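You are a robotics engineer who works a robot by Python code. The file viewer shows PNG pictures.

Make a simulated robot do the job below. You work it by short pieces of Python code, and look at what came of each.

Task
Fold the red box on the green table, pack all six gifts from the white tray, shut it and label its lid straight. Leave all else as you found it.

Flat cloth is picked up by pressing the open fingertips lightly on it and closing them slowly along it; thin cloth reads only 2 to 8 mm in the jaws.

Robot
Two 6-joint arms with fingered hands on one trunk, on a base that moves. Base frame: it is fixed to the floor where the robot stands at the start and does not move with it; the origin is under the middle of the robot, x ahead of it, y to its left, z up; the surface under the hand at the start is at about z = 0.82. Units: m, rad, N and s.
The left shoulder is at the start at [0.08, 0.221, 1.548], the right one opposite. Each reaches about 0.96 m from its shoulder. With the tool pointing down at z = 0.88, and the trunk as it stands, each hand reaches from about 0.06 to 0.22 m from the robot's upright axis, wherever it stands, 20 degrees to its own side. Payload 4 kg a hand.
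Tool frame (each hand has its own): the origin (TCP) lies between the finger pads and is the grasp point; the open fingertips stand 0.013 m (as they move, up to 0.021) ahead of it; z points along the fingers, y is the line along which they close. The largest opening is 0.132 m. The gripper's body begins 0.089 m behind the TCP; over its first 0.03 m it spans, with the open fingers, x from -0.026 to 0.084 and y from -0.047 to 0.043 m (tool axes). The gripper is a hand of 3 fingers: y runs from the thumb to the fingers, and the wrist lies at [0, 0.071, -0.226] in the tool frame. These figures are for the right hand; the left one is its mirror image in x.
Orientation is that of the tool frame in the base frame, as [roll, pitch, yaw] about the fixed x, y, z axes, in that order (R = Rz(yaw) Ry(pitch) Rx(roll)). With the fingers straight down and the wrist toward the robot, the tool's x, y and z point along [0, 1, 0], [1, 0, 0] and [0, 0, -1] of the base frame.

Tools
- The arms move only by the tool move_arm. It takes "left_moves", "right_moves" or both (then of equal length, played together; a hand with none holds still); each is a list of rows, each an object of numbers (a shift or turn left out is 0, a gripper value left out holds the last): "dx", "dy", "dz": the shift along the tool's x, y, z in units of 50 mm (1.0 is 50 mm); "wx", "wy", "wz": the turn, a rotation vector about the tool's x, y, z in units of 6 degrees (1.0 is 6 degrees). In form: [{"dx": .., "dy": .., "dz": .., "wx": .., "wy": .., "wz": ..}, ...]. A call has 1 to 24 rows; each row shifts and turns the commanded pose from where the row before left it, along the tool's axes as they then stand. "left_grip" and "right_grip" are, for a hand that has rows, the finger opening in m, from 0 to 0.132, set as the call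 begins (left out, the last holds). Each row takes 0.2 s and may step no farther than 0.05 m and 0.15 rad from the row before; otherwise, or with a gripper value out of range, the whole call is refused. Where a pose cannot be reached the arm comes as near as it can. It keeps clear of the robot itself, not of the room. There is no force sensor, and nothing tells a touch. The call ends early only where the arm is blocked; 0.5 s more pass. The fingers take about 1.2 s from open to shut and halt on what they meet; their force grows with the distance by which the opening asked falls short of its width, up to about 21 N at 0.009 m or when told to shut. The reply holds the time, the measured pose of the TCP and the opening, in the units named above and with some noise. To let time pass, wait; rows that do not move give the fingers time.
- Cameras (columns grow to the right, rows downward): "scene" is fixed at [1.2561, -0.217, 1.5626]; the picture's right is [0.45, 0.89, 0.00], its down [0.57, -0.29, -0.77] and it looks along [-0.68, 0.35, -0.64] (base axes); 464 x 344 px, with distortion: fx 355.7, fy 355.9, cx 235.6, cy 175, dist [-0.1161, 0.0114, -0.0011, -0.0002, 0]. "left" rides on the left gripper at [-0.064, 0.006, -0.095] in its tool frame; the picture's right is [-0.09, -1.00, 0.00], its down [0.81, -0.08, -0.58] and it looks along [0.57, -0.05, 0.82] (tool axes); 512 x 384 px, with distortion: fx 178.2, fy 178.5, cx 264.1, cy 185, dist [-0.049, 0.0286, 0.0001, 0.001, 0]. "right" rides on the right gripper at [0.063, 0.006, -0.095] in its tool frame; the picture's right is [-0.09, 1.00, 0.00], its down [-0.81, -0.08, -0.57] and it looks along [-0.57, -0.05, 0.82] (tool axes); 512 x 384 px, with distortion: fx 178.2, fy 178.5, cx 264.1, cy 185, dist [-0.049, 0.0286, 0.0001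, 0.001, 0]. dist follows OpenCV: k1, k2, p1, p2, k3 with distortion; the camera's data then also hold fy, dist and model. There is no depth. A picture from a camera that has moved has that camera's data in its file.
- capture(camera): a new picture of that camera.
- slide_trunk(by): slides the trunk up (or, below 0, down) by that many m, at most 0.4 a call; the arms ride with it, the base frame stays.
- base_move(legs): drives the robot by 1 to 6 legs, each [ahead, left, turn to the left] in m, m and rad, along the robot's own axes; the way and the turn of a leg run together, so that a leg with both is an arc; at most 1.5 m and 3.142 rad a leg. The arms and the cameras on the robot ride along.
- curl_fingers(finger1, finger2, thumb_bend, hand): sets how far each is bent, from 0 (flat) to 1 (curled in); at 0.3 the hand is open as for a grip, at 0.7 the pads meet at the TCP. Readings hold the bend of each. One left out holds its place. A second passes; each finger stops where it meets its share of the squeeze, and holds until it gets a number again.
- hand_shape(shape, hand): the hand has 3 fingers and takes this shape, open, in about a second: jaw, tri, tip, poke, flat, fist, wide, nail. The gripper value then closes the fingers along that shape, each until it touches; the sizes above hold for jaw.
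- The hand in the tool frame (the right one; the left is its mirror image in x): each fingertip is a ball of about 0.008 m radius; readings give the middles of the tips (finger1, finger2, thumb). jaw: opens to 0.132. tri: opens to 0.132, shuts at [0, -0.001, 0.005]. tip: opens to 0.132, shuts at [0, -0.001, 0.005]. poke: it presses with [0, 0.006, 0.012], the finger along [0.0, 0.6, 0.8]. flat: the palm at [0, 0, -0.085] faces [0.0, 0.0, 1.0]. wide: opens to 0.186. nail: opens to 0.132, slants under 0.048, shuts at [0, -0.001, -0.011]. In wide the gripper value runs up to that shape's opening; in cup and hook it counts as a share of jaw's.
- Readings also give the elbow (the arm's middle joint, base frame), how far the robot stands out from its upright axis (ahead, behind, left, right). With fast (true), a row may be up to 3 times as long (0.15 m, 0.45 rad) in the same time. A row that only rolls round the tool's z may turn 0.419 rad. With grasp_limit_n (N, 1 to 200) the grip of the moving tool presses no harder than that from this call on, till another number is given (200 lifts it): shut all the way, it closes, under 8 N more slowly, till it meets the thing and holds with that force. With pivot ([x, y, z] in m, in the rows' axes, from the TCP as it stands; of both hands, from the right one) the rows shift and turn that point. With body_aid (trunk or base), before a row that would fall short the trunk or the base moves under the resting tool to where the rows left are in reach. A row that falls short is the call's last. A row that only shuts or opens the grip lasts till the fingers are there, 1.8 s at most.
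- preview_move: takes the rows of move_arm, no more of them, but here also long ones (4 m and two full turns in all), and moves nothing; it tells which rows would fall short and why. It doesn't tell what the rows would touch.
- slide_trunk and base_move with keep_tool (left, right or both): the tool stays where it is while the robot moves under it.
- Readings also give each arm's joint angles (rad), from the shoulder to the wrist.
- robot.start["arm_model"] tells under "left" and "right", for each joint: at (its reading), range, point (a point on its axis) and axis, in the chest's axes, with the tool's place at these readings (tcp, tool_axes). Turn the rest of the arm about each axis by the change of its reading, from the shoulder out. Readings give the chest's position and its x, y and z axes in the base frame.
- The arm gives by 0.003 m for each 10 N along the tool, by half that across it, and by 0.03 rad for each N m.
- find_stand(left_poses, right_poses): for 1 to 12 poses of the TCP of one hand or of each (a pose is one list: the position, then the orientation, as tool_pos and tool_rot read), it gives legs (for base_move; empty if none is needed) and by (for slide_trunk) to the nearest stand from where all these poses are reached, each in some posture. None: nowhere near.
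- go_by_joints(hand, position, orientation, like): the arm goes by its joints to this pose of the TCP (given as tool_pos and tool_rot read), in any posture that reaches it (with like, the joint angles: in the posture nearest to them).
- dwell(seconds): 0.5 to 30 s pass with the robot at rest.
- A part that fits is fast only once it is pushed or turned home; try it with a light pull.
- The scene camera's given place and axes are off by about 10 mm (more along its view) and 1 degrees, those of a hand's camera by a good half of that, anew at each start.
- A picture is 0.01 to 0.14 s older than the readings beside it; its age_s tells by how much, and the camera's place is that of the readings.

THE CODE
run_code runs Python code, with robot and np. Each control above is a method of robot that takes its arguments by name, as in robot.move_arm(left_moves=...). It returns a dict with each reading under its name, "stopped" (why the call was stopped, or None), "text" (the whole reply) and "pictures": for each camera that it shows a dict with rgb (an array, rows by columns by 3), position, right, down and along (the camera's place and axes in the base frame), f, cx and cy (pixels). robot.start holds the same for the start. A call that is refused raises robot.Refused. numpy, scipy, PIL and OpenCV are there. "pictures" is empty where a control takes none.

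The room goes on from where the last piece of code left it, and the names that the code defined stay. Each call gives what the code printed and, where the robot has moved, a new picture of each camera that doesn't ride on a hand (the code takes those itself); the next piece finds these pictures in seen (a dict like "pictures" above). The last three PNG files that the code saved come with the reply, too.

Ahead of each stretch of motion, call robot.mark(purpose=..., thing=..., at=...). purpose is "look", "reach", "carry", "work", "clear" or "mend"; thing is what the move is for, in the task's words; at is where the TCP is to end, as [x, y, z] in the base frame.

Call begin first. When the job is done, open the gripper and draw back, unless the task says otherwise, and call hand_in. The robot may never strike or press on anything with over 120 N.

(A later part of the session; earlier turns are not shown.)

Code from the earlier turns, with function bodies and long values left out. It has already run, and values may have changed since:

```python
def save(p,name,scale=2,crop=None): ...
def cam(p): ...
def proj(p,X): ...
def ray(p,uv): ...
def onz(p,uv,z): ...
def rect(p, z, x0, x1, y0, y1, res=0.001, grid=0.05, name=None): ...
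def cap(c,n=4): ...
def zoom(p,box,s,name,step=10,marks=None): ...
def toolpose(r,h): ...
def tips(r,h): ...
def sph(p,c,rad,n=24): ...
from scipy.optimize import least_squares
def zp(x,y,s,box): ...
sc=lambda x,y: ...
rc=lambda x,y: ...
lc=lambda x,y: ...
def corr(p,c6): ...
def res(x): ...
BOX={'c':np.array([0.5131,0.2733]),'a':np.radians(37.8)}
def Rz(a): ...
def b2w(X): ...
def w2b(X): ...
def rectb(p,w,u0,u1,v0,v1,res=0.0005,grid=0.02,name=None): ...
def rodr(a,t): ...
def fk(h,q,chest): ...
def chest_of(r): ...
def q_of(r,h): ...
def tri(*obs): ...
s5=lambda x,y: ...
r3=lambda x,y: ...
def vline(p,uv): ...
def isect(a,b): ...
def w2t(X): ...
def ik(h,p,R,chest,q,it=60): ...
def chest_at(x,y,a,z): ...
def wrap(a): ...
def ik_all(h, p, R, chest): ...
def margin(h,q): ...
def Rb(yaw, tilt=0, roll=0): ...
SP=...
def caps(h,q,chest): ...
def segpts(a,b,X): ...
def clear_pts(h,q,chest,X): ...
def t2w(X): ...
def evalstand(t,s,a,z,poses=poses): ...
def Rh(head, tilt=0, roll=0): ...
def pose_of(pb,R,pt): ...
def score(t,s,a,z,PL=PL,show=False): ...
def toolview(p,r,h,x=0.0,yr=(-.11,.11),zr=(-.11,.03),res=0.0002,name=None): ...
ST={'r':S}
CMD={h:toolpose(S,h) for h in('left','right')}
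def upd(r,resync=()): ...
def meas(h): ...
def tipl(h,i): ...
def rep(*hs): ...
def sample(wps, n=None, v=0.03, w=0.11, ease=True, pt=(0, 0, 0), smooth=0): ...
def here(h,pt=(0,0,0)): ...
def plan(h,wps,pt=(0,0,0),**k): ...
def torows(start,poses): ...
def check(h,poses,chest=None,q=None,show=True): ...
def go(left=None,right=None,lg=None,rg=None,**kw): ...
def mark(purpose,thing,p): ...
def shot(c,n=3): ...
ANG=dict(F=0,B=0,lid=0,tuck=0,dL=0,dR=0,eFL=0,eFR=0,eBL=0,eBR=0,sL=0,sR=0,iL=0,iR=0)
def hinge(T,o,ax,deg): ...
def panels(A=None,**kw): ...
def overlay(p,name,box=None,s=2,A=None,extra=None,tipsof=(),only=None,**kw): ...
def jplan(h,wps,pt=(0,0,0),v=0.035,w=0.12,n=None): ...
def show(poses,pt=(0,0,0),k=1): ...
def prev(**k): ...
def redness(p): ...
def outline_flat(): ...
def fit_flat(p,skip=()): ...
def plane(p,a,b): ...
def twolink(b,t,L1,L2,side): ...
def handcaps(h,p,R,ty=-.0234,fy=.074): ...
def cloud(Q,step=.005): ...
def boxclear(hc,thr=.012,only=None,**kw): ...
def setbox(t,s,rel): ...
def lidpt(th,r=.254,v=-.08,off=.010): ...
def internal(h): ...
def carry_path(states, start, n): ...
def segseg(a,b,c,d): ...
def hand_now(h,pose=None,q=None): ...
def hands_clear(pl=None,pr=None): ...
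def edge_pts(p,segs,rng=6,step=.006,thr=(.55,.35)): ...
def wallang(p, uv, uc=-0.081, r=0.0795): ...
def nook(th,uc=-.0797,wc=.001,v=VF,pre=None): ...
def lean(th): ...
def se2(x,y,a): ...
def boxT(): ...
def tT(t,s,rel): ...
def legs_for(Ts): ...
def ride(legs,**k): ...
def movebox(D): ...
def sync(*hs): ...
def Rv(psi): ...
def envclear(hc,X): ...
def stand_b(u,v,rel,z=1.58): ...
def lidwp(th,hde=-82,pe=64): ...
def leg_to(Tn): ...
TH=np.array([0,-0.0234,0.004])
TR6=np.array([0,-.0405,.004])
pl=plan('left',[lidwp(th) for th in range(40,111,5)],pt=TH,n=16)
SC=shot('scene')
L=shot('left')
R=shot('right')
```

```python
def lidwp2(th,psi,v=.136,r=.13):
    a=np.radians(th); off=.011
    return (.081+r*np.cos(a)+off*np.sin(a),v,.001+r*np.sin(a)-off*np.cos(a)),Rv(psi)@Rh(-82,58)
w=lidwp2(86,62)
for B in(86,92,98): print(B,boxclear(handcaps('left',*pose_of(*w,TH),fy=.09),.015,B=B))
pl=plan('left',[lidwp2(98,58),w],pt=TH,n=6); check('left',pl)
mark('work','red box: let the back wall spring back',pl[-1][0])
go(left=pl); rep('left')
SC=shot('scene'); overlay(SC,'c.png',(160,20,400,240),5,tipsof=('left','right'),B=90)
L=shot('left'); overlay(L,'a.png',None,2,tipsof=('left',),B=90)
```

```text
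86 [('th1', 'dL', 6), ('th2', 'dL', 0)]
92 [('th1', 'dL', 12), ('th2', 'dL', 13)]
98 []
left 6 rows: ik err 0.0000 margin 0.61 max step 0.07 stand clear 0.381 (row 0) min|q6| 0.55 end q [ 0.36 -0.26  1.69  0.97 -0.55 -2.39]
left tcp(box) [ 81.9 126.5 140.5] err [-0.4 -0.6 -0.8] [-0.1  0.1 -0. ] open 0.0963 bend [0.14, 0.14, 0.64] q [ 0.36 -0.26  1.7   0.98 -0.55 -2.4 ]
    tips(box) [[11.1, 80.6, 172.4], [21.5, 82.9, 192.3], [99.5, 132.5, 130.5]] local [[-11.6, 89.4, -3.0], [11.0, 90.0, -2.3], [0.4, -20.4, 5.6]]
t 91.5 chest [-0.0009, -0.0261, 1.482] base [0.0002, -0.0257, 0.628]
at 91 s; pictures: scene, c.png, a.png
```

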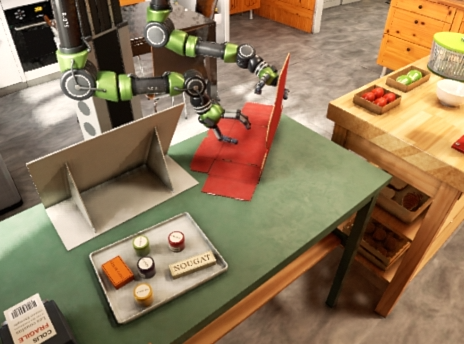

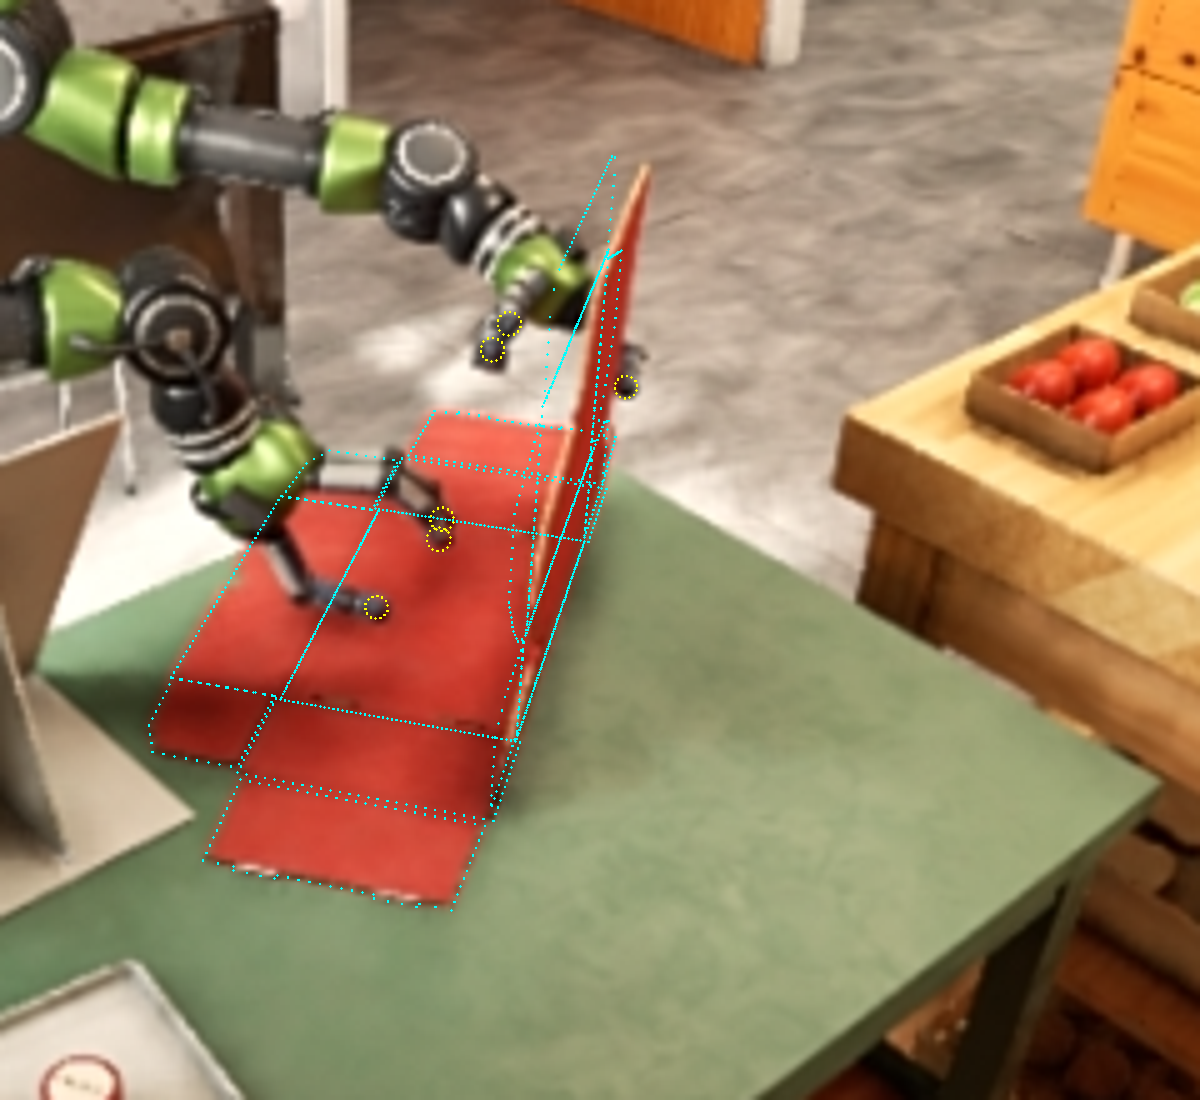

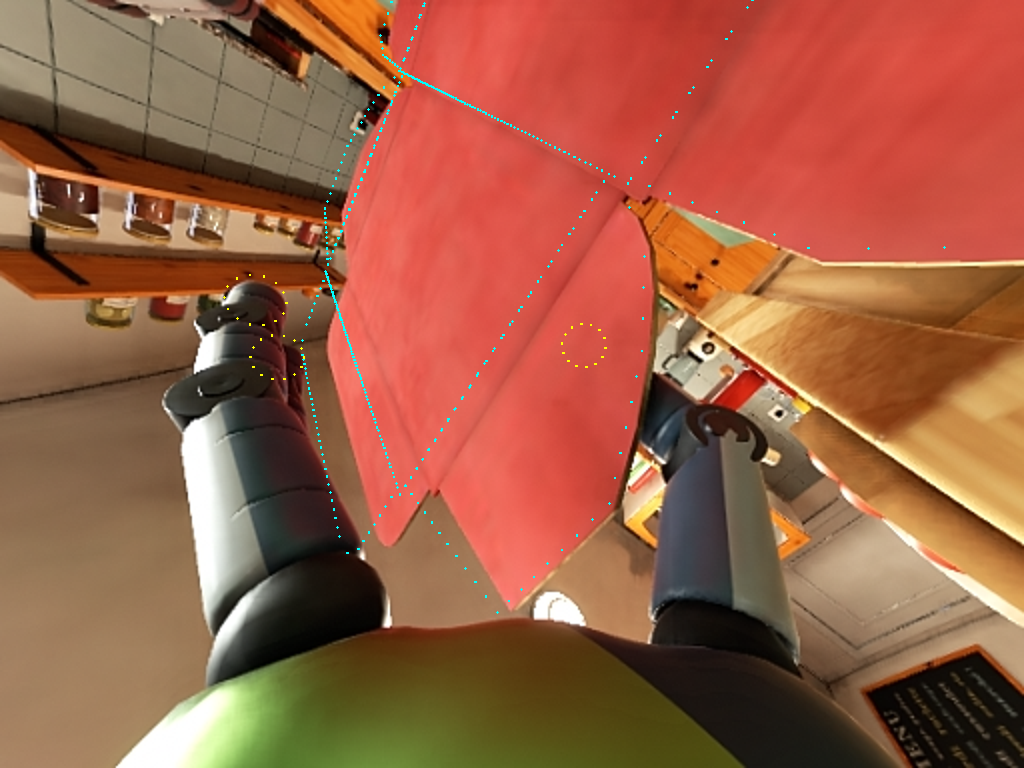

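```python
def fitang(obs,free,A0=None,pose=False,camfree=None,verbose=True):
    # obs: (picture, panel, vertex index, uv)
    A=dict(ANG if A0 is None else A0); pics=[]
    for o in obs:
        if not any(o[0] is p for p in pics): pics.append(o[0])
    n=len(free)
    def f(x):
        A.update(zip(free,x[:n])); Q=panels(A); d=x[n:n+3]; r=[]
        for p,pn,i,uv in obs:
            k=[j for j,q in enumerate(pics) if q is p][0]; X=Q[pn][i]@Rz(d[2]).T+[d[0],d[1],0]+x[n+3+3*k:n+6+3*k]
            r+=list((proj(p,b2w(X))-uv)/(0.6 if p['f']>300 else 1.5))
        r+=list(d/([.02,.02,.1] if pose else [.0003,.0003,.001])); r+=list(x[n+3:]/.002); return np.array(r)
    s=least_squares(f,np.r_[[A[k] for k in free],np.zeros(3+3*len(pics))],x_scale=np.r_[np.ones(n),np.full(3+3*len(pics),.001)]); f(s.x)
    sd=np.sqrt(np.diag(np.linalg.inv(s.jac.T@s.jac)))
    if verbose: print({k:(round(float(A[k]),1),round(float(e),1)) for k,e in zip(free,sd)},'pose',np.round(s.x[n:n+3]*[1000,1000,57.3],1),'res',np.round(s.fun[:2*len(obs)],1))
    if pose: d=s.x[n:n+3]; BOX['c']=b2w([d[0],d[1],0])[:2]; BOX['a']+=d[2]
    return {k:float(v) for k,v in A.items()}
h2=lambda x,y:zp(x,y,2,(0,0))
A=fitang([(L,'dL',0,h2(622,201)),(L,'lid',2,h2(432,490)),(L,'dL',5,h2(510,610)),(L,'dL',4,h2(612,515)),(L,'B',2,h2(645,197)),(L,'eBL',4,h2(820,262)),(L,'B',1,h2(403,85)),
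 (SC,'tuck',5,zp(646,166,5,(160,20))),(SC,'B',0,zp(517,740,5,(160,20)))],['B','lid','dL','tuck'],dict(ANG,B=85))
overlay(L,'a.png',None,2,A=A); overlay(SC,'c.png',(230,30,330,200),7,A=A)
```

```text
{'B': (84.8, 1.6), 'lid': (1.4, 1.9), 'dL': (8.8, 1.1), 'tuck': (1.7, 3.3)} pose [0. 0. 0.] res [-0.9 -1.6  0.6  1.4 -0.3  0.8  0.3 -1.9 -0.7  0.6 -0.   1.3  2.2 -1.9  0.1 -0.7 -0.1  0.2]
at 91 s; pictures: a.png, c.png
```

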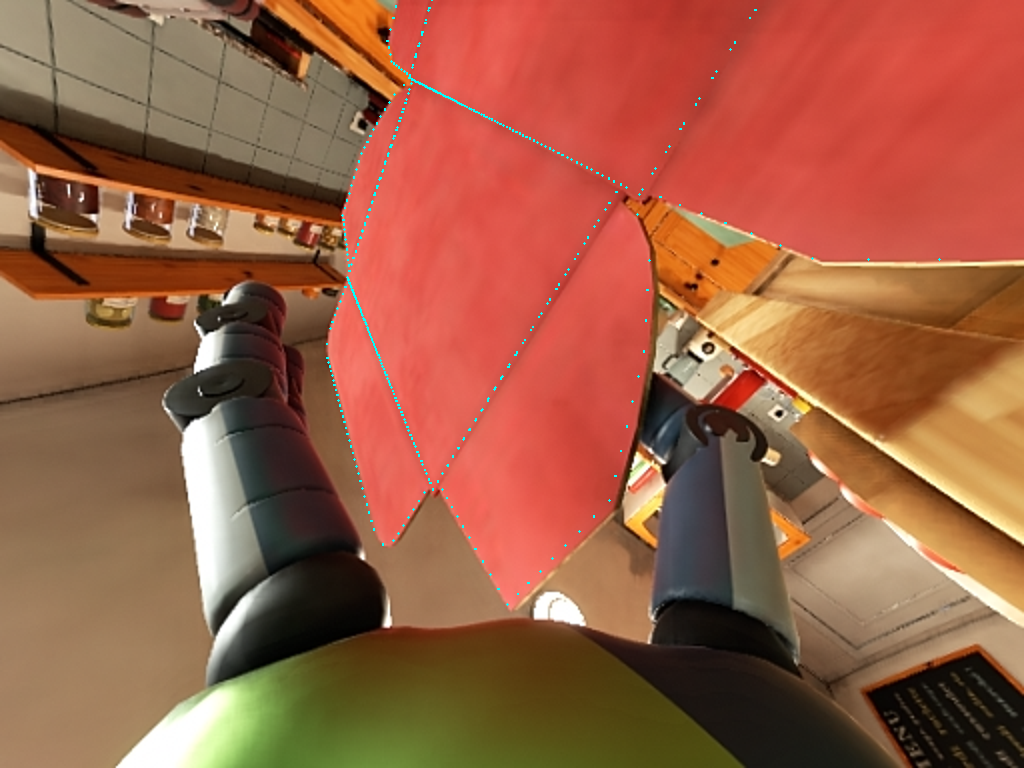

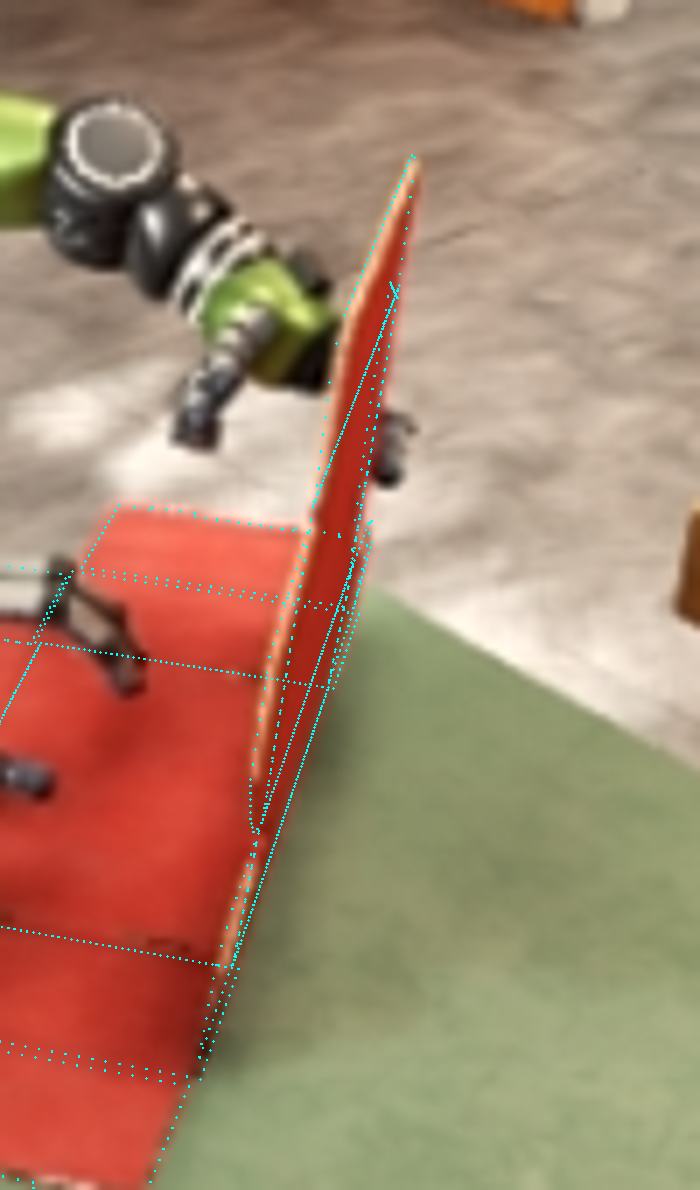

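```python
w=lidwp2(72,56)
for B in(72,80,86): print(B,boxclear(handcaps('left',*pose_of(*w,TH),fy=.09),.015,B=B,dL=8))
pl=plan('left',[w],pt=TH,n=4); check('left',pl)
mark('work','red box: let the back wall spring back',pl[-1][0])
go(left=pl); rep('left')
SC=shot('scene'); overlay(SC,'c.png',(230,30,330,200),7,A=A,tipsof=('left',))
L=shot('left'); overlay(L,'a.png',None,2,tipsof=('left',),A=A)
```

```text
72 [('th1', 'dL', 11), ('th2', 'dL', 5)]
80 []
86 [('f0a', 'dL', 13)]
left 4 rows: ik err 0.0000 margin 0.65 max step 0.08 stand clear 0.390 (row 3) min|q6| 0.56 end q [ 0.34 -0.16  1.63  0.77 -0.63 -2.17]
left tcp(box) [113.  127.1 132.8] err [-1.1 -0.  -1.8] [-0.1 -0.  -0.3] open 0.0963 bend [0.14, 0.14, 0.64] q [ 0.34 -0.17  1.64  0.78 -0.63 -2.18]
    tips(box) [[45.7, 81.4, 171.8], [58.2, 83.7, 190.5], [129.6, 133.0, 121.1]] local [[-11.6, 89.4, -3.0], [11.0, 90.0, -2.3], [0.4, -20.4, 5.6]]
t 92.8 chest [-0.0007, -0.0257, 1.482] base [0.0002, -0.0257, 0.628]
at 93 s; pictures: scene, c.png, a.png
```

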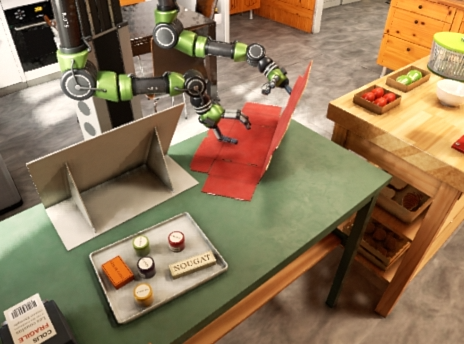

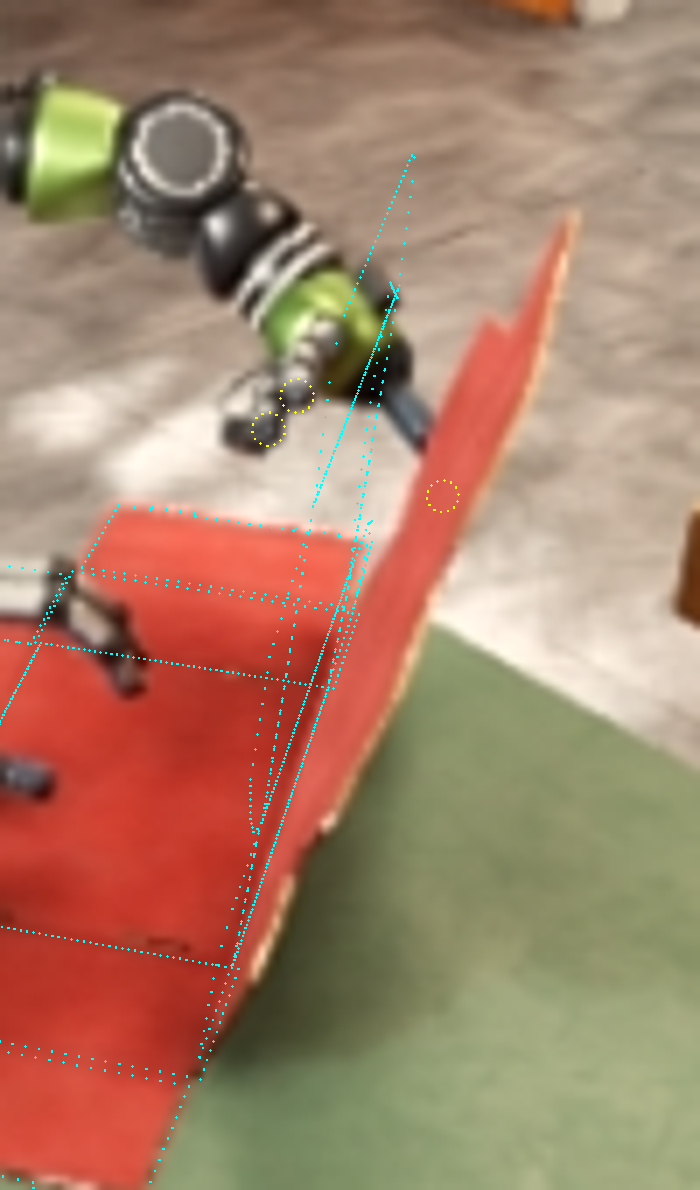

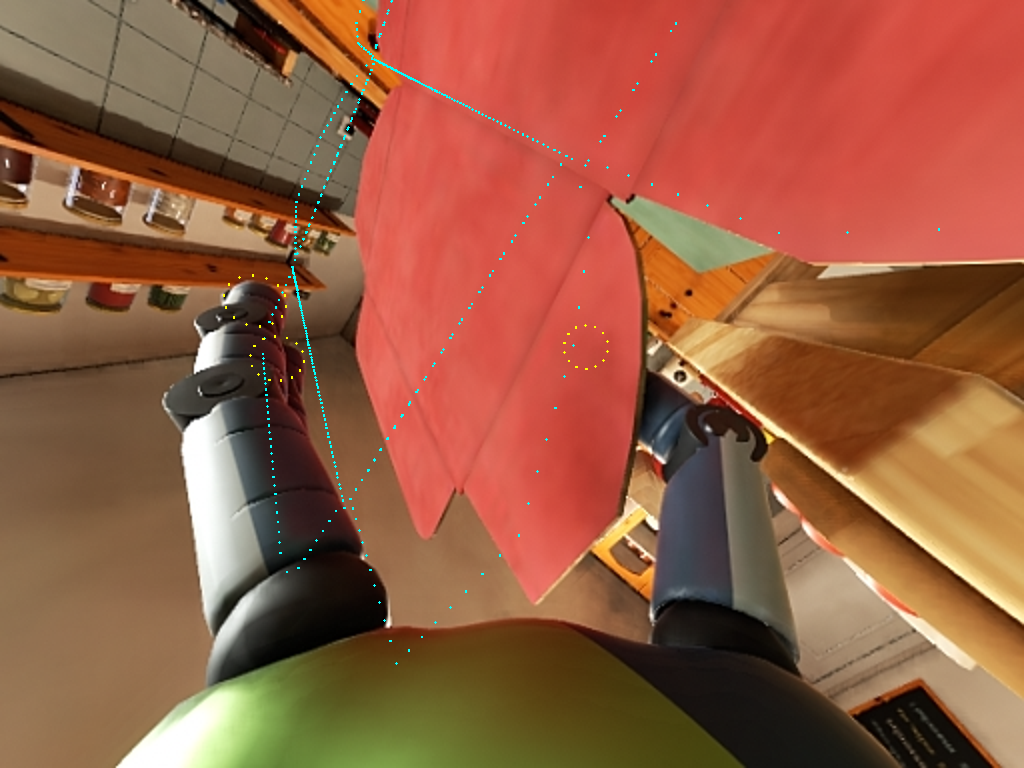

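```python
A=fitang([(L,'dL',0,h2(608,203)),(L,'lid',2,h2(457,489)),(L,'dL',5,h2(535,602)),(L,'dL',4,h2(620,517)),(L,'B',2,h2(628,197)),(L,'eBL',4,h2(812,263)),(L,'B',1,h2(400,85)),
 (SC,'tuck',5,zp(576,212,7,(230,30))),(SC,'B',0,zp(235,965,7,(230,30))),(SC,'dL',5,zp(488,317,7,(230,30)))],['B','lid','dL','tuck'],dict(ANG,B=72))
overlay(L,'a.png',None,2,A=A)
```

```text
{'B': (70.2, 1.4), 'lid': (2.7, 1.7), 'dL': (6.8, 1.1), 'tuck': (-2.4, 2.8)} pose [0. 0. 0.] res [-0.1 -2.2  0.4  0.9 -0.2  0.5  0.  -1.1  0.9  0.5 -0.9  1.7  0.7 -2.3  0.1 -0.1 -0.5  0.5  0.5 -1. ]
at 93 s; pictures: a.png
```

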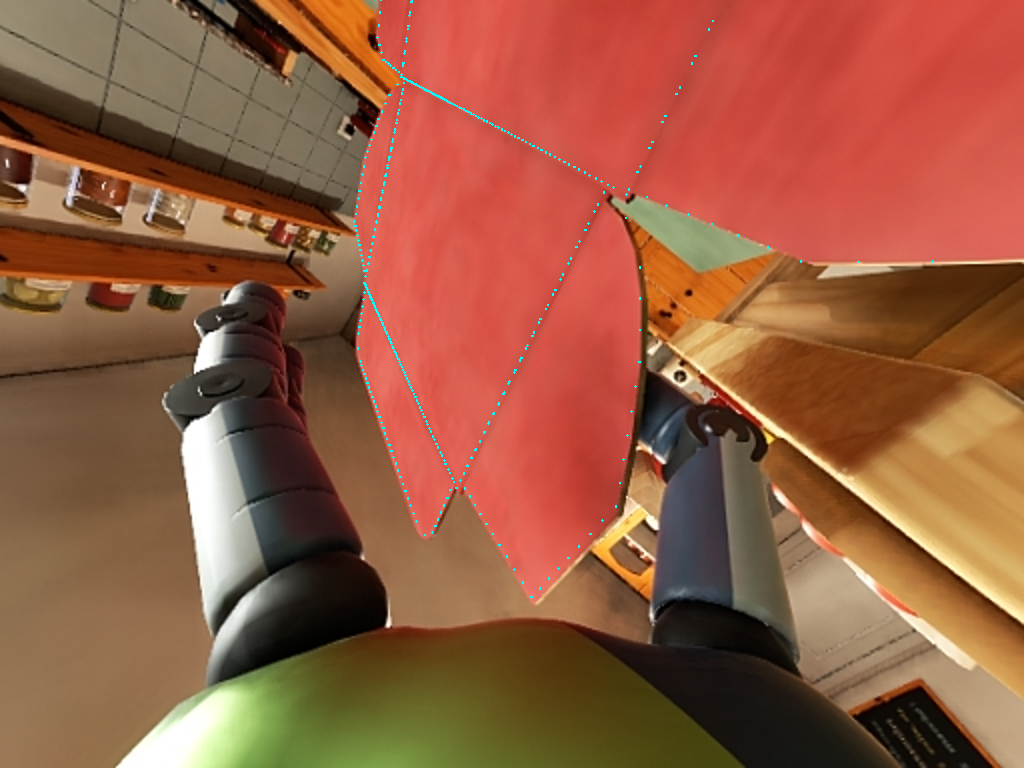

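```python
def lw(th): return lidwp2(th,np.interp(th,[72,110,130,145],[56,60,74,88]),r=np.interp(th,[72,110],[.13,.122]),v=.134)
for th in(120,126,130,134): print(th,boxclear(hand_now('right'),.015,only=('B','lid','tuck','dR','dL'),B=th-3,lid=6),boxclear(handcaps('left',*pose_of(*lw(th),TH),fy=.09),.012,B=th-3,lid=6,dL=10))
pl=plan('left',[lw(th) for th in(80,90,100,110,118,124,128)],pt=TH,n=12); check('left',pl); hands_clear(pl[-2:]); prev(left=pl)
```

```text
120 [] [('th1', 'dL', 10), ('th2', 'dL', 4)]
126 [('f0a', 'lid', 9), ('f0b', 'lid', 12), ('f1a', 'lid', 5), ('f1b', 'lid', 8), ('wrist', 'tuck', 9)] [('th1', 'dL', 9), ('th2', 'dL', 4), ('f0a', 'dL', 11)]
130 [('f0a', 'lid', -3), ('f0b', 'lid', 0), ('f1a', 'lid', -6), ('f1b', 'lid', -3), ('wrist', 'tuck', -10), ('fore', 'tuck', 3)] [('th1', 'dL', 9), ('th2', 'dL', 4), ('f0a', 'dL', 9)]
134 [('f0a', 'lid', -11), ('f0b', 'lid', -9), ('f1a', 'lid', -11), ('f1b', 'lid', -8), ('neck', 'tuck', 3), ('wrist', 'tuck', -25), ('fore', 'tuck', -13)] [('th1', 'dL', 9), ('th2', 'dL', 4), ('f0a', 'dL', 9)]
left 12 rows: ik err 0.0647 margin 0.00 max step 0.20 stand clear 0.353 (row 11) min|q6| 0.51 end q [ 0.44 -0.43  1.62  1.72 -0.55 -3.  ]
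hands clear (0.032, 1, 'f1b', 'cam')
left hand would fall short: row 8, 9, 10, 11, 12 (row 8: the arm would meet the robot's body; short by 0.003 m and 0.017 rad; the last pose is in reach with the trunk moved by 0.05 m; with body_aid the robot looks for a place from which the rows are in reach)
left
at 93 s; pictures: scene
```

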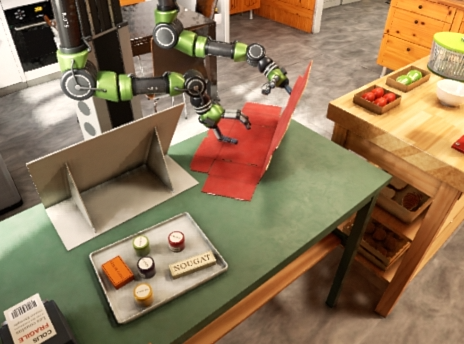

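```python
S=shot('scene');L=shot('left');Rr=shot('right')
save(S,'s.png',2);save(L,'l.png',2);save(Rr,'r.png',2)
rep('left','right')
```

```text
left tcp(box) [113.  127.1 132.8] err [-1.1 -0.  -1.8] [-0.1 -0.  -0.3] open 0.0963 bend [0.14, 0.14, 0.64] q [ 0.34 -0.17  1.64  0.78 -0.63 -2.18]
    tips(box) [[45.7, 81.4, 171.8], [58.2, 83.7, 190.5], [129.6, 133.0, 121.1]] local [[-11.6, 89.4, -3.0], [11.0, 90.0, -2.3], [0.4, -20.4, 5.6]]
right tcp(box) [-25.1 -15.3  48.5] err [2.1 1.5 6.5] [-0.2 -0.   0.2] open 0.0639 bend [0.51, 0.51, 0.5] q [-0.72 -0.18  1.7  -0.12 -1.22  0.37]
    tips(box) [[-1.7, 1.6, 80.2], [1.9, -23.1, 80.0], [-42.8, -18.4, 11.8]] local [[12.4, 40.7, 5.2], [-12.5, 40.0, 4.7], [0.2, -40.7, 4.2]]
t 92.8 chest [-0.0007, -0.0257, 1.482] base [0.0002, -0.0257, 0.628]
at 93 s; pictures: s.png, l.png, r.png
```

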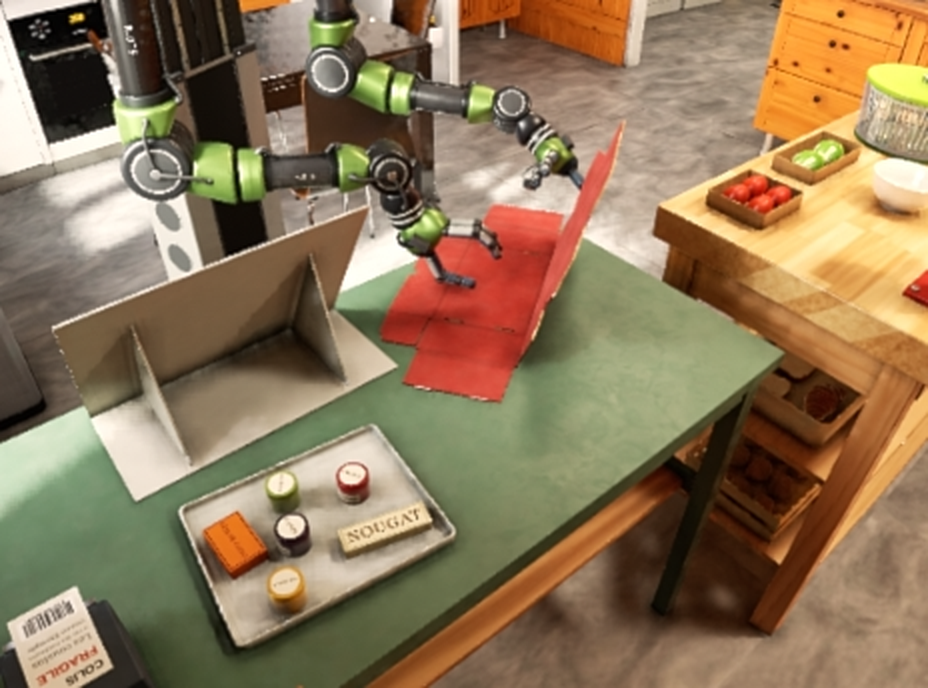

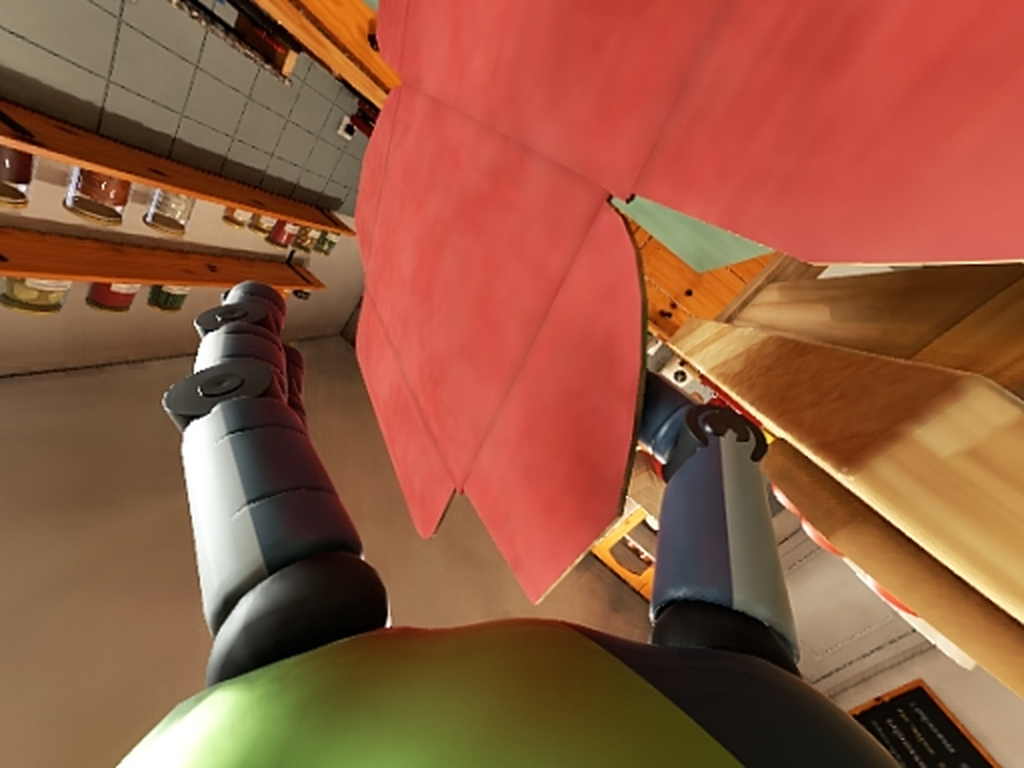

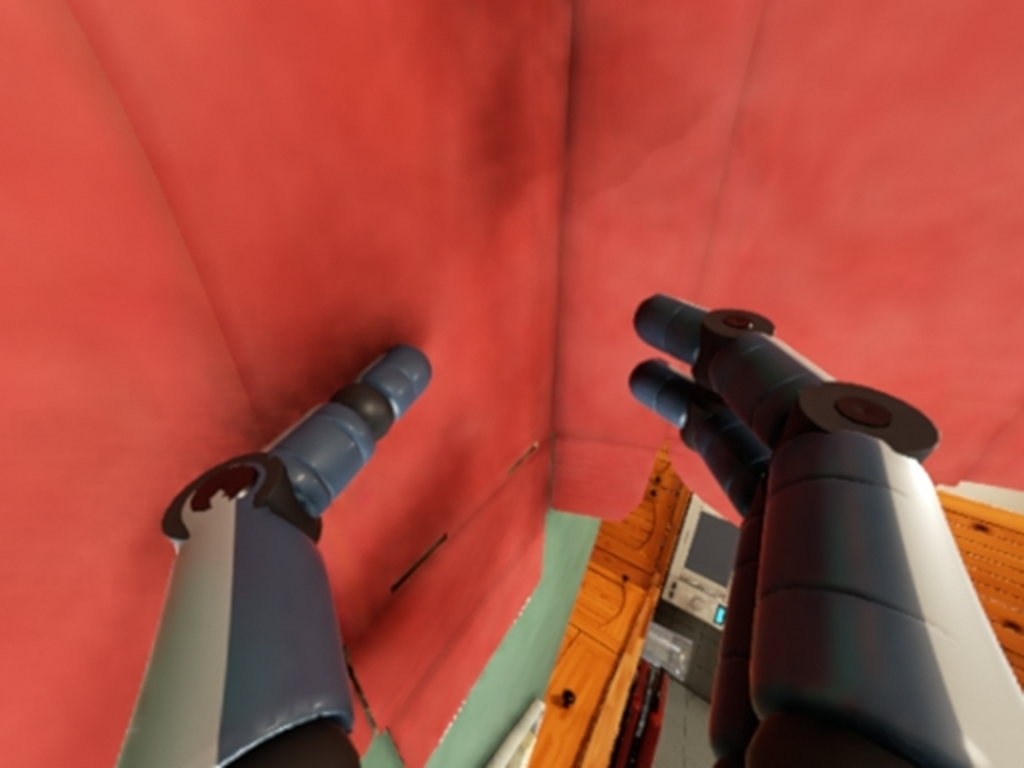

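```python
def lw2(th,p110=52,p126=60): return lidwp2(th,np.interp(th,[72,110,126,140],[56,p110,p126,p126+10]),r=np.interp(th,[72,110],[.13,.126]),v=.135)
for p110,p126 in((52,60),(54,64),(56,68)):
    pl=plan('left',[lw2(t,p110,p126) for t in(85,100,110,118,128)],pt=TH,v=.02)
    q=check('left',pl); prev(left=pl)
    hc=handcaps('left',*pl[-1],-.0204,.09); print(boxclear(hc,B=126,lid=1,dL=4))
    hands_clear(pl=pl)
print(boxclear(hand_now('right'),thr=.03,only=['B','lid','tuck','dL','dR'],B=126,lid=1))
```

```text
left 8 rows: ik err 0.0000 margin 0.36 max step 0.22 stand clear 0.362 (row 7) min|q6| 0.55 end q [ 0.42 -0.46  1.77  1.17 -0.55 -2.64]
left hand would fall short: row 6, 7, 8 (row 6: the arm would meet the robot's body; short by 0.007 m and 0.017 rad; the last pose is in reach with the trunk moved by 0.1 m; with body_aid the robot looks for a place from which the rows are in reach)
left 
[('f0b', 'lid', 5), ('th1', 'dL', 2), ('th2', 'dL', -3), ('f0a', 'dL', 7), ('f0b', 'dL', 9)]
hands clear (0.045, 7, 'f1b', 'cam')
left 8 rows: ik err 0.0000 margin 0.15 max step 0.28 stand clear 0.362 (row 7) min|q6| 0.53 end q [ 0.43 -0.46  1.73  1.36 -0.53 -2.85]
left hand would fall short: row 6, 7, 8 (row 6: the arm would meet the robot's body; short by 0.01 m and 0.035 rad; the last pose is in reach with the trunk moved by 0.05 m; with body_aid the robot looks for a place from which the rows are in reach)
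left 
[('f0b', 'lid', 11), ('th1', 'dL', 2), ('th2', 'dL', -2)]
hands clear (0.04, 7, 'f1b', 'cam')
left 8 rows: ik err 0.0168 margin 0.00 max step 0.34 stand clear 0.359 (row 7) min|q6| 0.52 end q [ 0.44 -0.45  1.68  1.56 -0.53 -3.  ]
left hand would fall short: row 6, 7, 8 (row 6: the arm would meet the robot's body; short by 0.013 m and 0.07 rad; the last pose is in reach with the trunk moved by 0.05 m; with body_aid the robot looks for a place from which the rows are in reach)
left 
[('th1', 'dL', 3), ('th2', 'dL', -2)]
hands clear (0.036, 7, 'f1b', 'cam')
[('f1b', 'B', 26), ('f0a', 'lid', 8), ('f0b', 'lid', 10), ('f1a', 'lid', 4), ('f1b', 'lid', 7), ('wrist', 'tuck', 13), ('fore', 'tuck', 27)]
at 93 s; pictures: scene
```

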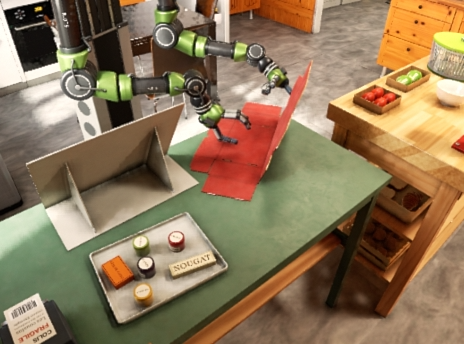

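```python
mark('work','back wall of the red box',pose_of(*lw2(126),TH)[0])
r=upd(robot.slide_trunk(by=0.1,keep_tool='both'))
for h in('left','right'): CMD[h]=meas(h)
sync(); rep()
pl=plan('left',[lw2(t,53,63) for t in(85,100,110,118,128)],pt=TH,v=.02)
q=check('left',pl); prev(left=pl)
print(w2b(here('right',TR6)[0])*1000, w2b(here('left',TH)[0])*1000)
```

```text
left tcp(box) [112.9 126.8 132.5] err [-0.2  0.2 -1. ] [0. 0. 0.] open 0.0964 bend [0.14, 0.14, 0.64] q [ 0.34 -0.08  1.24  1.21 -0.46 -2.68]
    tips(box) [[45.5, 81.0, 171.2], [57.9, 83.3, 190.0], [129.5, 132.8, 120.9]] local [[-11.6, 89.4, -3.0], [11.0, 90.0, -2.3], [0.4, -20.4, 5.6]]
right tcp(box) [-25.6 -14.7  48.7] err [1.5 0.5 7.7] [0. 0. 0.] open 0.0631 bend [0.51, 0.51, 0.52] q [-0.73 -0.1   1.32 -0.13 -0.93  0.41]
    tips(box) [[-2.2, 2.2, 80.4], [1.4, -22.5, 80.2], [-42.3, -17.5, 12.6]] local [[12.4, 40.7, 5.2], [-12.5, 40.0, 4.7], [0.3, -39.6, 4.8]]
t 94.9 chest [0.0001, -0.026, 1.5801] base [0.0002, -0.0257, 0.628]
left 8 rows: ik err 0.0946 margin 0.00 max step 0.30 stand clear 0.352 (row 7) min|q6| 0.47 end q [ 0.46 -0.31  1.3   1.78 -0.56 -3.  ]
left hand would fall short: row 7, 8 (row 7: joint 6 at its end (1 is at the shoulder); short by 0.009 m and 0.035 rad; another posture of the arm reaches the last pose; with body_aid the robot looks for a place from which the rows are in reach)
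left 
[-44.8679 -18.4945   4.5374] [130.6617 135.4365 120.2499]
at 95 s; pictures: scene
```

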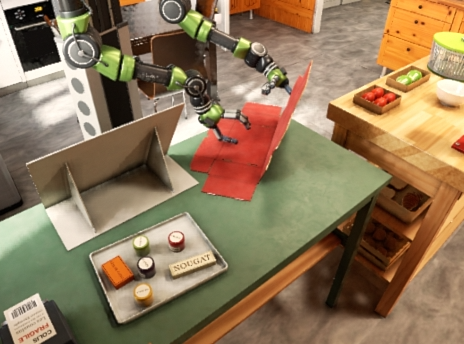

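```python
ch=chest_of(ST['r']); q0=q_of(ST['r'],'left')
def lwx(th,psi,hd,tl,r=.126,v=.135):
    a=np.radians(th); off=.011
    return (.081+r*np.cos(a)+off*np.sin(a),v,.001+r*np.sin(a)-off*np.cos(a)),Rv(psi)@Rh(hd,tl)
Xl={n:b2w(cloud(Q)) for n,Q in panels(B=126,lid=1,dL=3).items() if n in('lid','dL','B','eBL','tuck')}; XA=np.vstack(list(Xl.values()))
hr=hand_now('right'); res=[]
for psi in(45,50,55,60,65):
  for hd in(-70,-82,-95,-105):
    for tl in(45,58,70):
        p,R=pose_of(*lwx(128,psi,hd,tl),TH); sol=ik_all('left',p,R,ch)
        if not sol: continue
        q=sol[1]; m=margin('left',q)
        if m<.12: continue
        hc=handcaps('left',p,R,-.0204,.09)
        c=min(segpts(a,b,XA)-r for k,(a,b,r) in hc.items() if k not in('th2','th1'))
        c1=segpts(*hc['th1'][:2],XA)-.012
        ch_=min(segseg(a,b,c_,d)-r-s for a,b,r in hc.values() for c_,d,s in hr.values())
        res.append((round(c*1000),round(c1*1000),round(ch_*1000),psi,hd,tl,round(m,2),np.round(q,2).tolist()))
for x in sorted(res,reverse=True)[:20]: print(x)
```

```text
(12, 6, 54, 65, -70, 70, np.float64(0.16), [0.56, -0.14, 0.95, 1.95, -0.92, 2.84])
(5, -6, 30, 65, -95, 45, np.float64(0.6), [0.16, -0.42, 1.51, 2.24, -0.06, 2.4])
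(0, 3, 51, 65, -70, 58, np.float64(0.19), [0.41, -0.3, 1.18, 2.12, -0.58, 2.81])
(-1, -4, 34, 60, -95, 45, np.float64(0.73), [0.17, -0.43, 1.57, 0.47, -0.12, -2.11])
(-3, -1, 25, 65, -105, 45, np.float64(0.23), [0.15, -0.43, 1.56, 0.97, -0.04, -2.77])
(-5, -3, 39, 55, -95, 45, np.float64(0.73), [0.17, -0.42, 1.62, 0.23, -0.26, -1.86])
(-6, 11, 71, 45, -95, 70, np.float64(0.35), [0.5, -0.19, 1.42, 0.94, -0.93, -2.65])
(-6, 7, 58, 45, -95, 58, np.float64(0.63), [0.38, -0.31, 1.58, 0.7, -0.7, -2.38])
(-6, 1, 69, 45, -82, 58, np.float64(0.67), [0.4, -0.34, 1.53, 0.87, -0.61, -2.34])
(-6, 1, 54, 55, -82, 58, np.float64(0.18), [0.42, -0.34, 1.44, 1.31, -0.51, -2.82])
(-6, -6, 45, 60, -82, 45, np.float64(0.46), [0.16, -0.42, 1.5, 1.14, -0.05, -2.54])
(-6, -8, 51, 45, -82, 45, np.float64(0.74), [0.17, -0.41, 1.66, 0.14, -0.46, -1.53])
(-7, 13, 51, 45, -105, 58, np.float64(0.59), [0.35, -0.28, 1.62, 0.59, -0.77, -2.41])
(-7, 6, 77, 45, -82, 70, np.float64(0.33), [0.53, -0.22, 1.35, 1.14, -0.85, -2.67])
(-7, 6, 43, 55, -95, 58, np.float64(0.26), [0.4, -0.34, 1.52, 1.03, -0.56, -2.75])
(-7, 2, 26, 60, -105, 45, np.float64(0.73), [0.15, -0.43, 1.62, 0.23, -0.17, -2.04])
(-8, 5, 30, 55, -105, 45, np.float64(0.74), [0.16, -0.41, 1.66, 0.15, -0.31, -1.94])
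(-8, 1, 49, 45, -95, 45, np.float64(0.76), [0.17, -0.39, 1.69, 0.13, -0.53, -1.75])
(-8, -4, 59, 45, -70, 45, np.float64(0.73), [0.14, -0.43, 1.63, 0.09, -0.39, -1.26])
(-8, -6, 47, 55, -82, 45, np.float64(0.73), [0.16, -0.43, 1.57, 0.3, -0.18, -1.7])
at 95 s; pictures: none, as the robot has not moved
```

```python
def fw(th,v=.105,r=.066,off=.0095):
    a=np.radians(th); return (-.081-r*np.cos(a)-off*np.sin(a),v,.001+r*np.sin(a)-off*np.cos(a))
KL={'lid72':pose_of(*lw2(72),TH),'lid110':pose_of(*lw2(110,55,66),TH),'lid128':pose_of(*lw2(128,55,66),TH),
    'hook':pose_of(fw(0),Rh(-35,35),TH),'fw130':pose_of(fw(130),Rh(-35,35),TH),
    'ear0':pose_of((0,.18,.04),Rh(0,0,0),(0,0,0)),
    'side0':pose_of((-.0,.28,-.012),Rh(-90,58),TH),'side90':pose_of((0,.134,.055),Rh(-90,75),TH),'roll':pose_of((0,.12,.04),Rh(-90,0),(0,0,0))}
for rl in(35,-35): 
    R=Rh(0,0,rl); print(rl,np.round(R[:,2]@Rz(BOX['a']),2))
KR={'hold0':pose_of((-.045,-.02,.012),Rh(10,58),TR6),'hold1':pose_of((.035,-.07,.012),Rh(80,20),(0,-.0234,.004))}
def evalstand(u,v,rel,z,KL=KL,KR=KR,verbose=False):
    ch=stand_b(u,v,rel,z); worst=9
    for h,K in(('left',KL),('right',KR)):
        for n,(p,R) in K.items():
            sol=ik_all(h,p,R,ch)
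            if not sol: 
                if verbose: print(h,n,'unreach')
                worst=-1; continue
            q=sol[1]; m=margin(h,q); el=(fk(h,q,ch)[2][2]-ch[0])@ch[1]; d=np.hypot(max(el[0]+.08,0),max(abs(el[1])-.09,0))
            sc=clear_pts(h,q,ch,SP)
            if verbose: print(h,n,np.round(q,2),'m %.2f elbow %.3f stand %.3f'%(m,d,sc))
            worst=min(worst,m,(d-.075)*10,abs(q[4]),sc*10)
    return worst
print(w2b([0.0002,-0.0257,0]))
evalstand(-.48,.04,-12,1.58,verbose=True)
```

```text
35 [-0.    0.57 -0.82]
-35 [ 0.   -0.57 -0.82]
[-0.4769  0.0385 -0.8193]
Traceback (most recent call last):
  File "code77", line 12, in evalstand
    ch=stand_b(u,v,rel,z); worst=9
  File "code57", line 18, in stand_b
    def stand_b(u,v,rel,z=1.58): X=b2w([u,v,0]); return chest_at(X[0],X[1],BOX['a']+np.radians(rel),z)
                                                        ~~~~~~~~^^^^^^^^^^^^^^^^^^^^^^^^^^^^^^^^^^^^^^
  File "code11", line 14, in chest_at
    def chest_at(x,y,a,z): return np.array([x,y,z])+Rz(a)@[0.004,0.003,0],Rz(a)@chest_of(S)[1]
                                                                                ~~~~~~~~^^^
  File "code8", line 21, in chest_of
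    A=np.array(r['chest axes']).T; U,_,V=np.linalg.svd(A); return np.array(r['chest position']),U@V
               ~^^^^^^^^^^^^^^
KeyError: 'chest axes'
at 95 s; pictures: none, as the robot has not moved
```

```python
S=robot.start
KL['ear0']=pose_of((0,.18,.04),Rh(0,0,-45),(0,0,0))
evalstand(-.477,.0385,-11.6,1.58,verbose=True)
res=[]
for u in np.arange(-.66,-.46,.04):
  for v in np.arange(-.08,.25,.06):
    for rel in(-35,-22,-12,0):
      for z in(1.5,1.54,1.58):
        res.append((round(float(evalstand(u,v,rel,z)),2),round(u,2),round(v,2),rel,z))
res.sort(reverse=True); print([tuple(map(float,x)) for x in res[:25]])
```

```text
left lid72 [ 0.33 -0.08  1.25  1.19 -0.45 -2.65] m 0.35 elbow 0.212 stand 0.417
left lid110 [ 0.37 -0.29  1.46  1.18 -0.49 -2.66] m 0.34 elbow 0.137 stand 0.378
left lid128 [ 0.43 -0.32  1.28  1.94 -0.56  2.77] m 0.23 elbow 0.126 stand 0.362
left hook [-0.36 -0.39  1.57 -0.   -1.26 -0.05] m 0.74 elbow 0.176 stand 0.213
left fw130 [-0.17 -0.23  1.66 -0.02 -1.51 -0.24] m 0.50 elbow 0.174 stand 0.247
left ear0 [ 0.43  0.41  0.54  0.41 -1.86 -0.61] m 0.14 elbow 0.382 stand 0.417
left side0 [ 0.68  0.27  0.72  0.3  -1.16 -2.2 ] m 0.69 elbow 0.338 stand 0.462
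left side90 [ 0.46  0.11  1.    0.61 -1.33 -2.04] m 0.68 elbow 0.279 stand 0.404
left roll [-0.29  0.12  1.18 -0.61 -1.66 -1.02] m 0.35 elbow 0.258 stand 0.222
right hold0 [-0.72 -0.11  1.32 -0.13 -0.92  0.4 ] m 1.04 elbow 0.205 stand 0.085
right hold1 [-0.47  0.49  0.61 -0.33 -1.27 -1.  ] m 0.58 elbow 0.345 stand 0.110
[(0.26, -0.5, 0.1, -12.0, 1.58), (0.22, -0.54, 0.22, -12.0, 1.54), (0.18, -0.5, 0.22, -12.0, 1.54), (0.18, -0.5, 0.1, 0.0, 1.54), (0.15, -0.5, 0.22, 0.0, 1.5), (0.14, -0.58, 0.22, -12.0, 1.5), (0.13, -0.5, 0.16, 0.0, 1.54), (0.13, -0.54, 0.1, -12.0, 1.54), (0.12, -0.54, 0.1, 0.0, 1.5), (0.12, -0.54, 0.04, 0.0, 1.5), (0.11, -0.5, 0.22, -22.0, 1.54), (0.1, -0.54, 0.22, -12.0, 1.5), (0.09, -0.5, 0.16, -12.0, 1.54), (0.06, -0.5, 0.22, -12.0, 1.5), (0.05, -0.5, 0.16, 0.0, 1.5), (0.05, -0.58, 0.16, -12.0, 1.5), (0.04, -0.54, 0.16, 0.0, 1.5), (0.03, -0.5, 0.1, -12.0, 1.54), (0.03, -0.54, 0.22, -22.0, 1.5), (0.01, -0.54, 0.16, -12.0, 1.5), (-0.0, -0.5, 0.22, -22.0, 1.5), (-0.02, -0.5, 0.1, 0.0, 1.5), (-0.02, -0.5, 0.04, 0.0, 1.54), (-0.02, -0.5, 0.04, -12.0, 1.54), (-0.02, -0.5, -0.08, 0.0, 1.5)]
at 95 s; pictures: none, as the robot has not moved
```

```python
ch=chest_of(ST['r'])
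Xl={n:b2w(cloud(Q)) for n,Q in panels(B=126,lid=1,dL=5).items() if n in('lid','dL','B','eBL','tuck')}; XA=np.vstack(list(Xl.values()))
res=[]
for r_,v_ in((.126,.135),(.14,.14),(.14,.15),(.16,.135),(.18,.135),(.2,.13)):
 for psi in(35,40,45,50,55):
  for hd in(-70,-82,-95,-105):
    for tl in(45,58,70,80):
        p,R=pose_of(*lwx(128,psi,hd,tl,r_,v_),TH); sol=ik_all('left',p,R,ch)
        if not sol: continue
        q=sol[1]; m=margin('left',q)
        if m<.12 or q[5]>0 or abs(q[4])<.3: continue
        el=(fk('left',q,ch)[2][2]-ch[0])@ch[1]; d=np.hypot(max(el[0]+.08,0),max(abs(el[1])-.09,0))
        hc=handcaps('left',p,R,-.0204,.09)
        c=min(segpts(a,b,XA)-r for k,(a,b,r) in hc.items() if k not in('th2','th1'))
        c1=segpts(*hc['th1'][:2],XA)-.012
        ch_=min(segseg(a,b,c_,d_)-r-s for a,b,r in hc.values() for c_,d_,s in hr.values())
        res.append((round(min(c,c1+.006)*1000),round(c*1000),round(c1*1000),round(ch_*1000),r_,v_,psi,hd,tl,round(float(m),2),round(float(d),3),np.round(q,2).tolist()))
for x in sorted(res,reverse=True)[:16]: print(x)
```

```text
(13, 13, 16, 88, 0.2, 0.13, 55, -105, 80, 0.15, 0.14, [0.58, -0.27, 1.64, 0.99, -1.18, -2.86])
(12, 12, 22, 113, 0.14, 0.15, 35, -105, 80, 0.39, 0.232, [0.54, -0.02, 1.32, 0.79, -1.3, -2.61])
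(10, 10, 15, 78, 0.18, 0.135, 55, -105, 70, 0.19, 0.118, [0.53, -0.33, 1.69, 0.93, -0.97, -2.81])
(10, 10, 15, 66, 0.16, 0.135, 55, -105, 70, 0.16, 0.134, [0.51, -0.29, 1.6, 0.95, -0.93, -2.84])
(9, 9, 14, 72, 0.2, 0.13, 55, -105, 70, 0.22, 0.102, [0.52, -0.38, 1.77, 0.91, -0.98, -2.78])
(8, 8, 22, 106, 0.14, 0.15, 40, -105, 80, 0.31, 0.222, [0.55, -0.05, 1.34, 0.84, -1.25, -2.69])
(8, 8, 17, 113, 0.14, 0.15, 35, -95, 80, 0.41, 0.216, [0.59, -0.07, 1.3, 0.9, -1.23, -2.59])
(8, 8, 14, 101, 0.14, 0.15, 45, -82, 80, 0.18, 0.193, [0.66, -0.13, 1.21, 1.23, -1.1, -2.82])
(8, 8, 12, 58, 0.18, 0.135, 55, -105, 58, 0.38, 0.087, [0.4, -0.45, 1.8, 0.76, -0.68, -2.62])
(8, 8, 12, 47, 0.16, 0.135, 55, -105, 58, 0.35, 0.1, [0.39, -0.41, 1.72, 0.79, -0.65, -2.65])
(8, 8, 11, 110, 0.14, 0.15, 40, -70, 80, 0.29, 0.178, [0.67, -0.17, 1.18, 1.32, -1.04, -2.71])
(7, 7, 11, 60, 0.2, 0.13, 55, -105, 58, 0.43, 0.077, [0.39, -0.5, 1.87, 0.73, -0.69, -2.58])
(7, 7, 10, 117, 0.14, 0.15, 35, -70, 80, 0.44, 0.174, [0.66, -0.18, 1.23, 1.22, -1.05, -2.57])
(7, 7, 7, 80, 0.18, 0.135, 55, -95, 70, 0.16, 0.112, [0.57, -0.35, 1.61, 1.09, -0.93, -2.84])
(7, 7, 7, 69, 0.16, 0.135, 55, -95, 70, 0.13, 0.129, [0.56, -0.3, 1.53, 1.11, -0.9, -2.87])
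(7, 7, 6, 71, 0.2, 0.13, 55, -95, 70, 0.2, 0.095, [0.57, -0.4, 1.7, 1.07, -0.95, -2.8])
at 95 s; pictures: none, as the robot has not moved
```

```python
def lw3(th):
    T=[72,95,128]; I=lambda a:np.interp(th,T,a)
    return lwx(th,I([56,46,38]),I([-82,-92,-103]),I([58,72,80]),I([.13,.137,.14]),I([.136,.142,.148]))
pl=plan('left',[lw3(t) for t in(83,95,106,117,129)],pt=TH,v=.02)
q=check('left',pl); prev(left=pl); hands_clear(pl=pl)
for p,R in pl:
    x=w2b(p+R@TH); th=np.degrees(np.arctan2(x[2],x[0]-.081)+np.arcsin(.011/np.hypot(x[2],x[0]-.081)))
    print(round(th),boxclear(handcaps('left',p,R,-.0204,.09),B=th-3,lid=1,dL=6))
```

```text
left 9 rows: ik err 0.0000 margin 0.35 max step 0.15 stand clear 0.420 (row 0) min|q6| 0.53 end q [ 0.56 -0.05  1.33  0.85 -1.25 -2.66]
every row is in reach
left 
hands clear (0.102, 0, 'f1b', 'f0a')
76 [('th1', 'dL', 6), ('th2', 'dL', -4)]
82 [('th1', 'dL', 8), ('th2', 'dL', -3)]
88 [('th1', 'dL', 10), ('th2', 'dL', -3)]
95 [('th2', 'dL', -3)]
103 [('th2', 'dL', -3), ('f0a', 'dL', 10)]
111 [('th2', 'dL', -2), ('f0a', 'dL', 3), ('f0b', 'dL', 10)]
119 [('f0b', 'lid', 9), ('f0b', 'tuck', 9), ('th2', 'dL', -1), ('f0a', 'dL', 6), ('f0b', 'dL', 8), ('f1a', 'dL', 6)]
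125 [('f0b', 'lid', 6), ('f0b', 'tuck', 5), ('th2', 'dL', -1), ('f0b', 'dL', 10), ('f1a', 'dL', 4), ('f1b', 'dL', 9)]
129 [('f0b', 'lid', 10), ('f0b', 'tuck', 9), ('th2', 'dL', -1), ('f1a', 'dL', 7), ('f1b', 'dL', 11)]
at 95 s; pictures: scene
```

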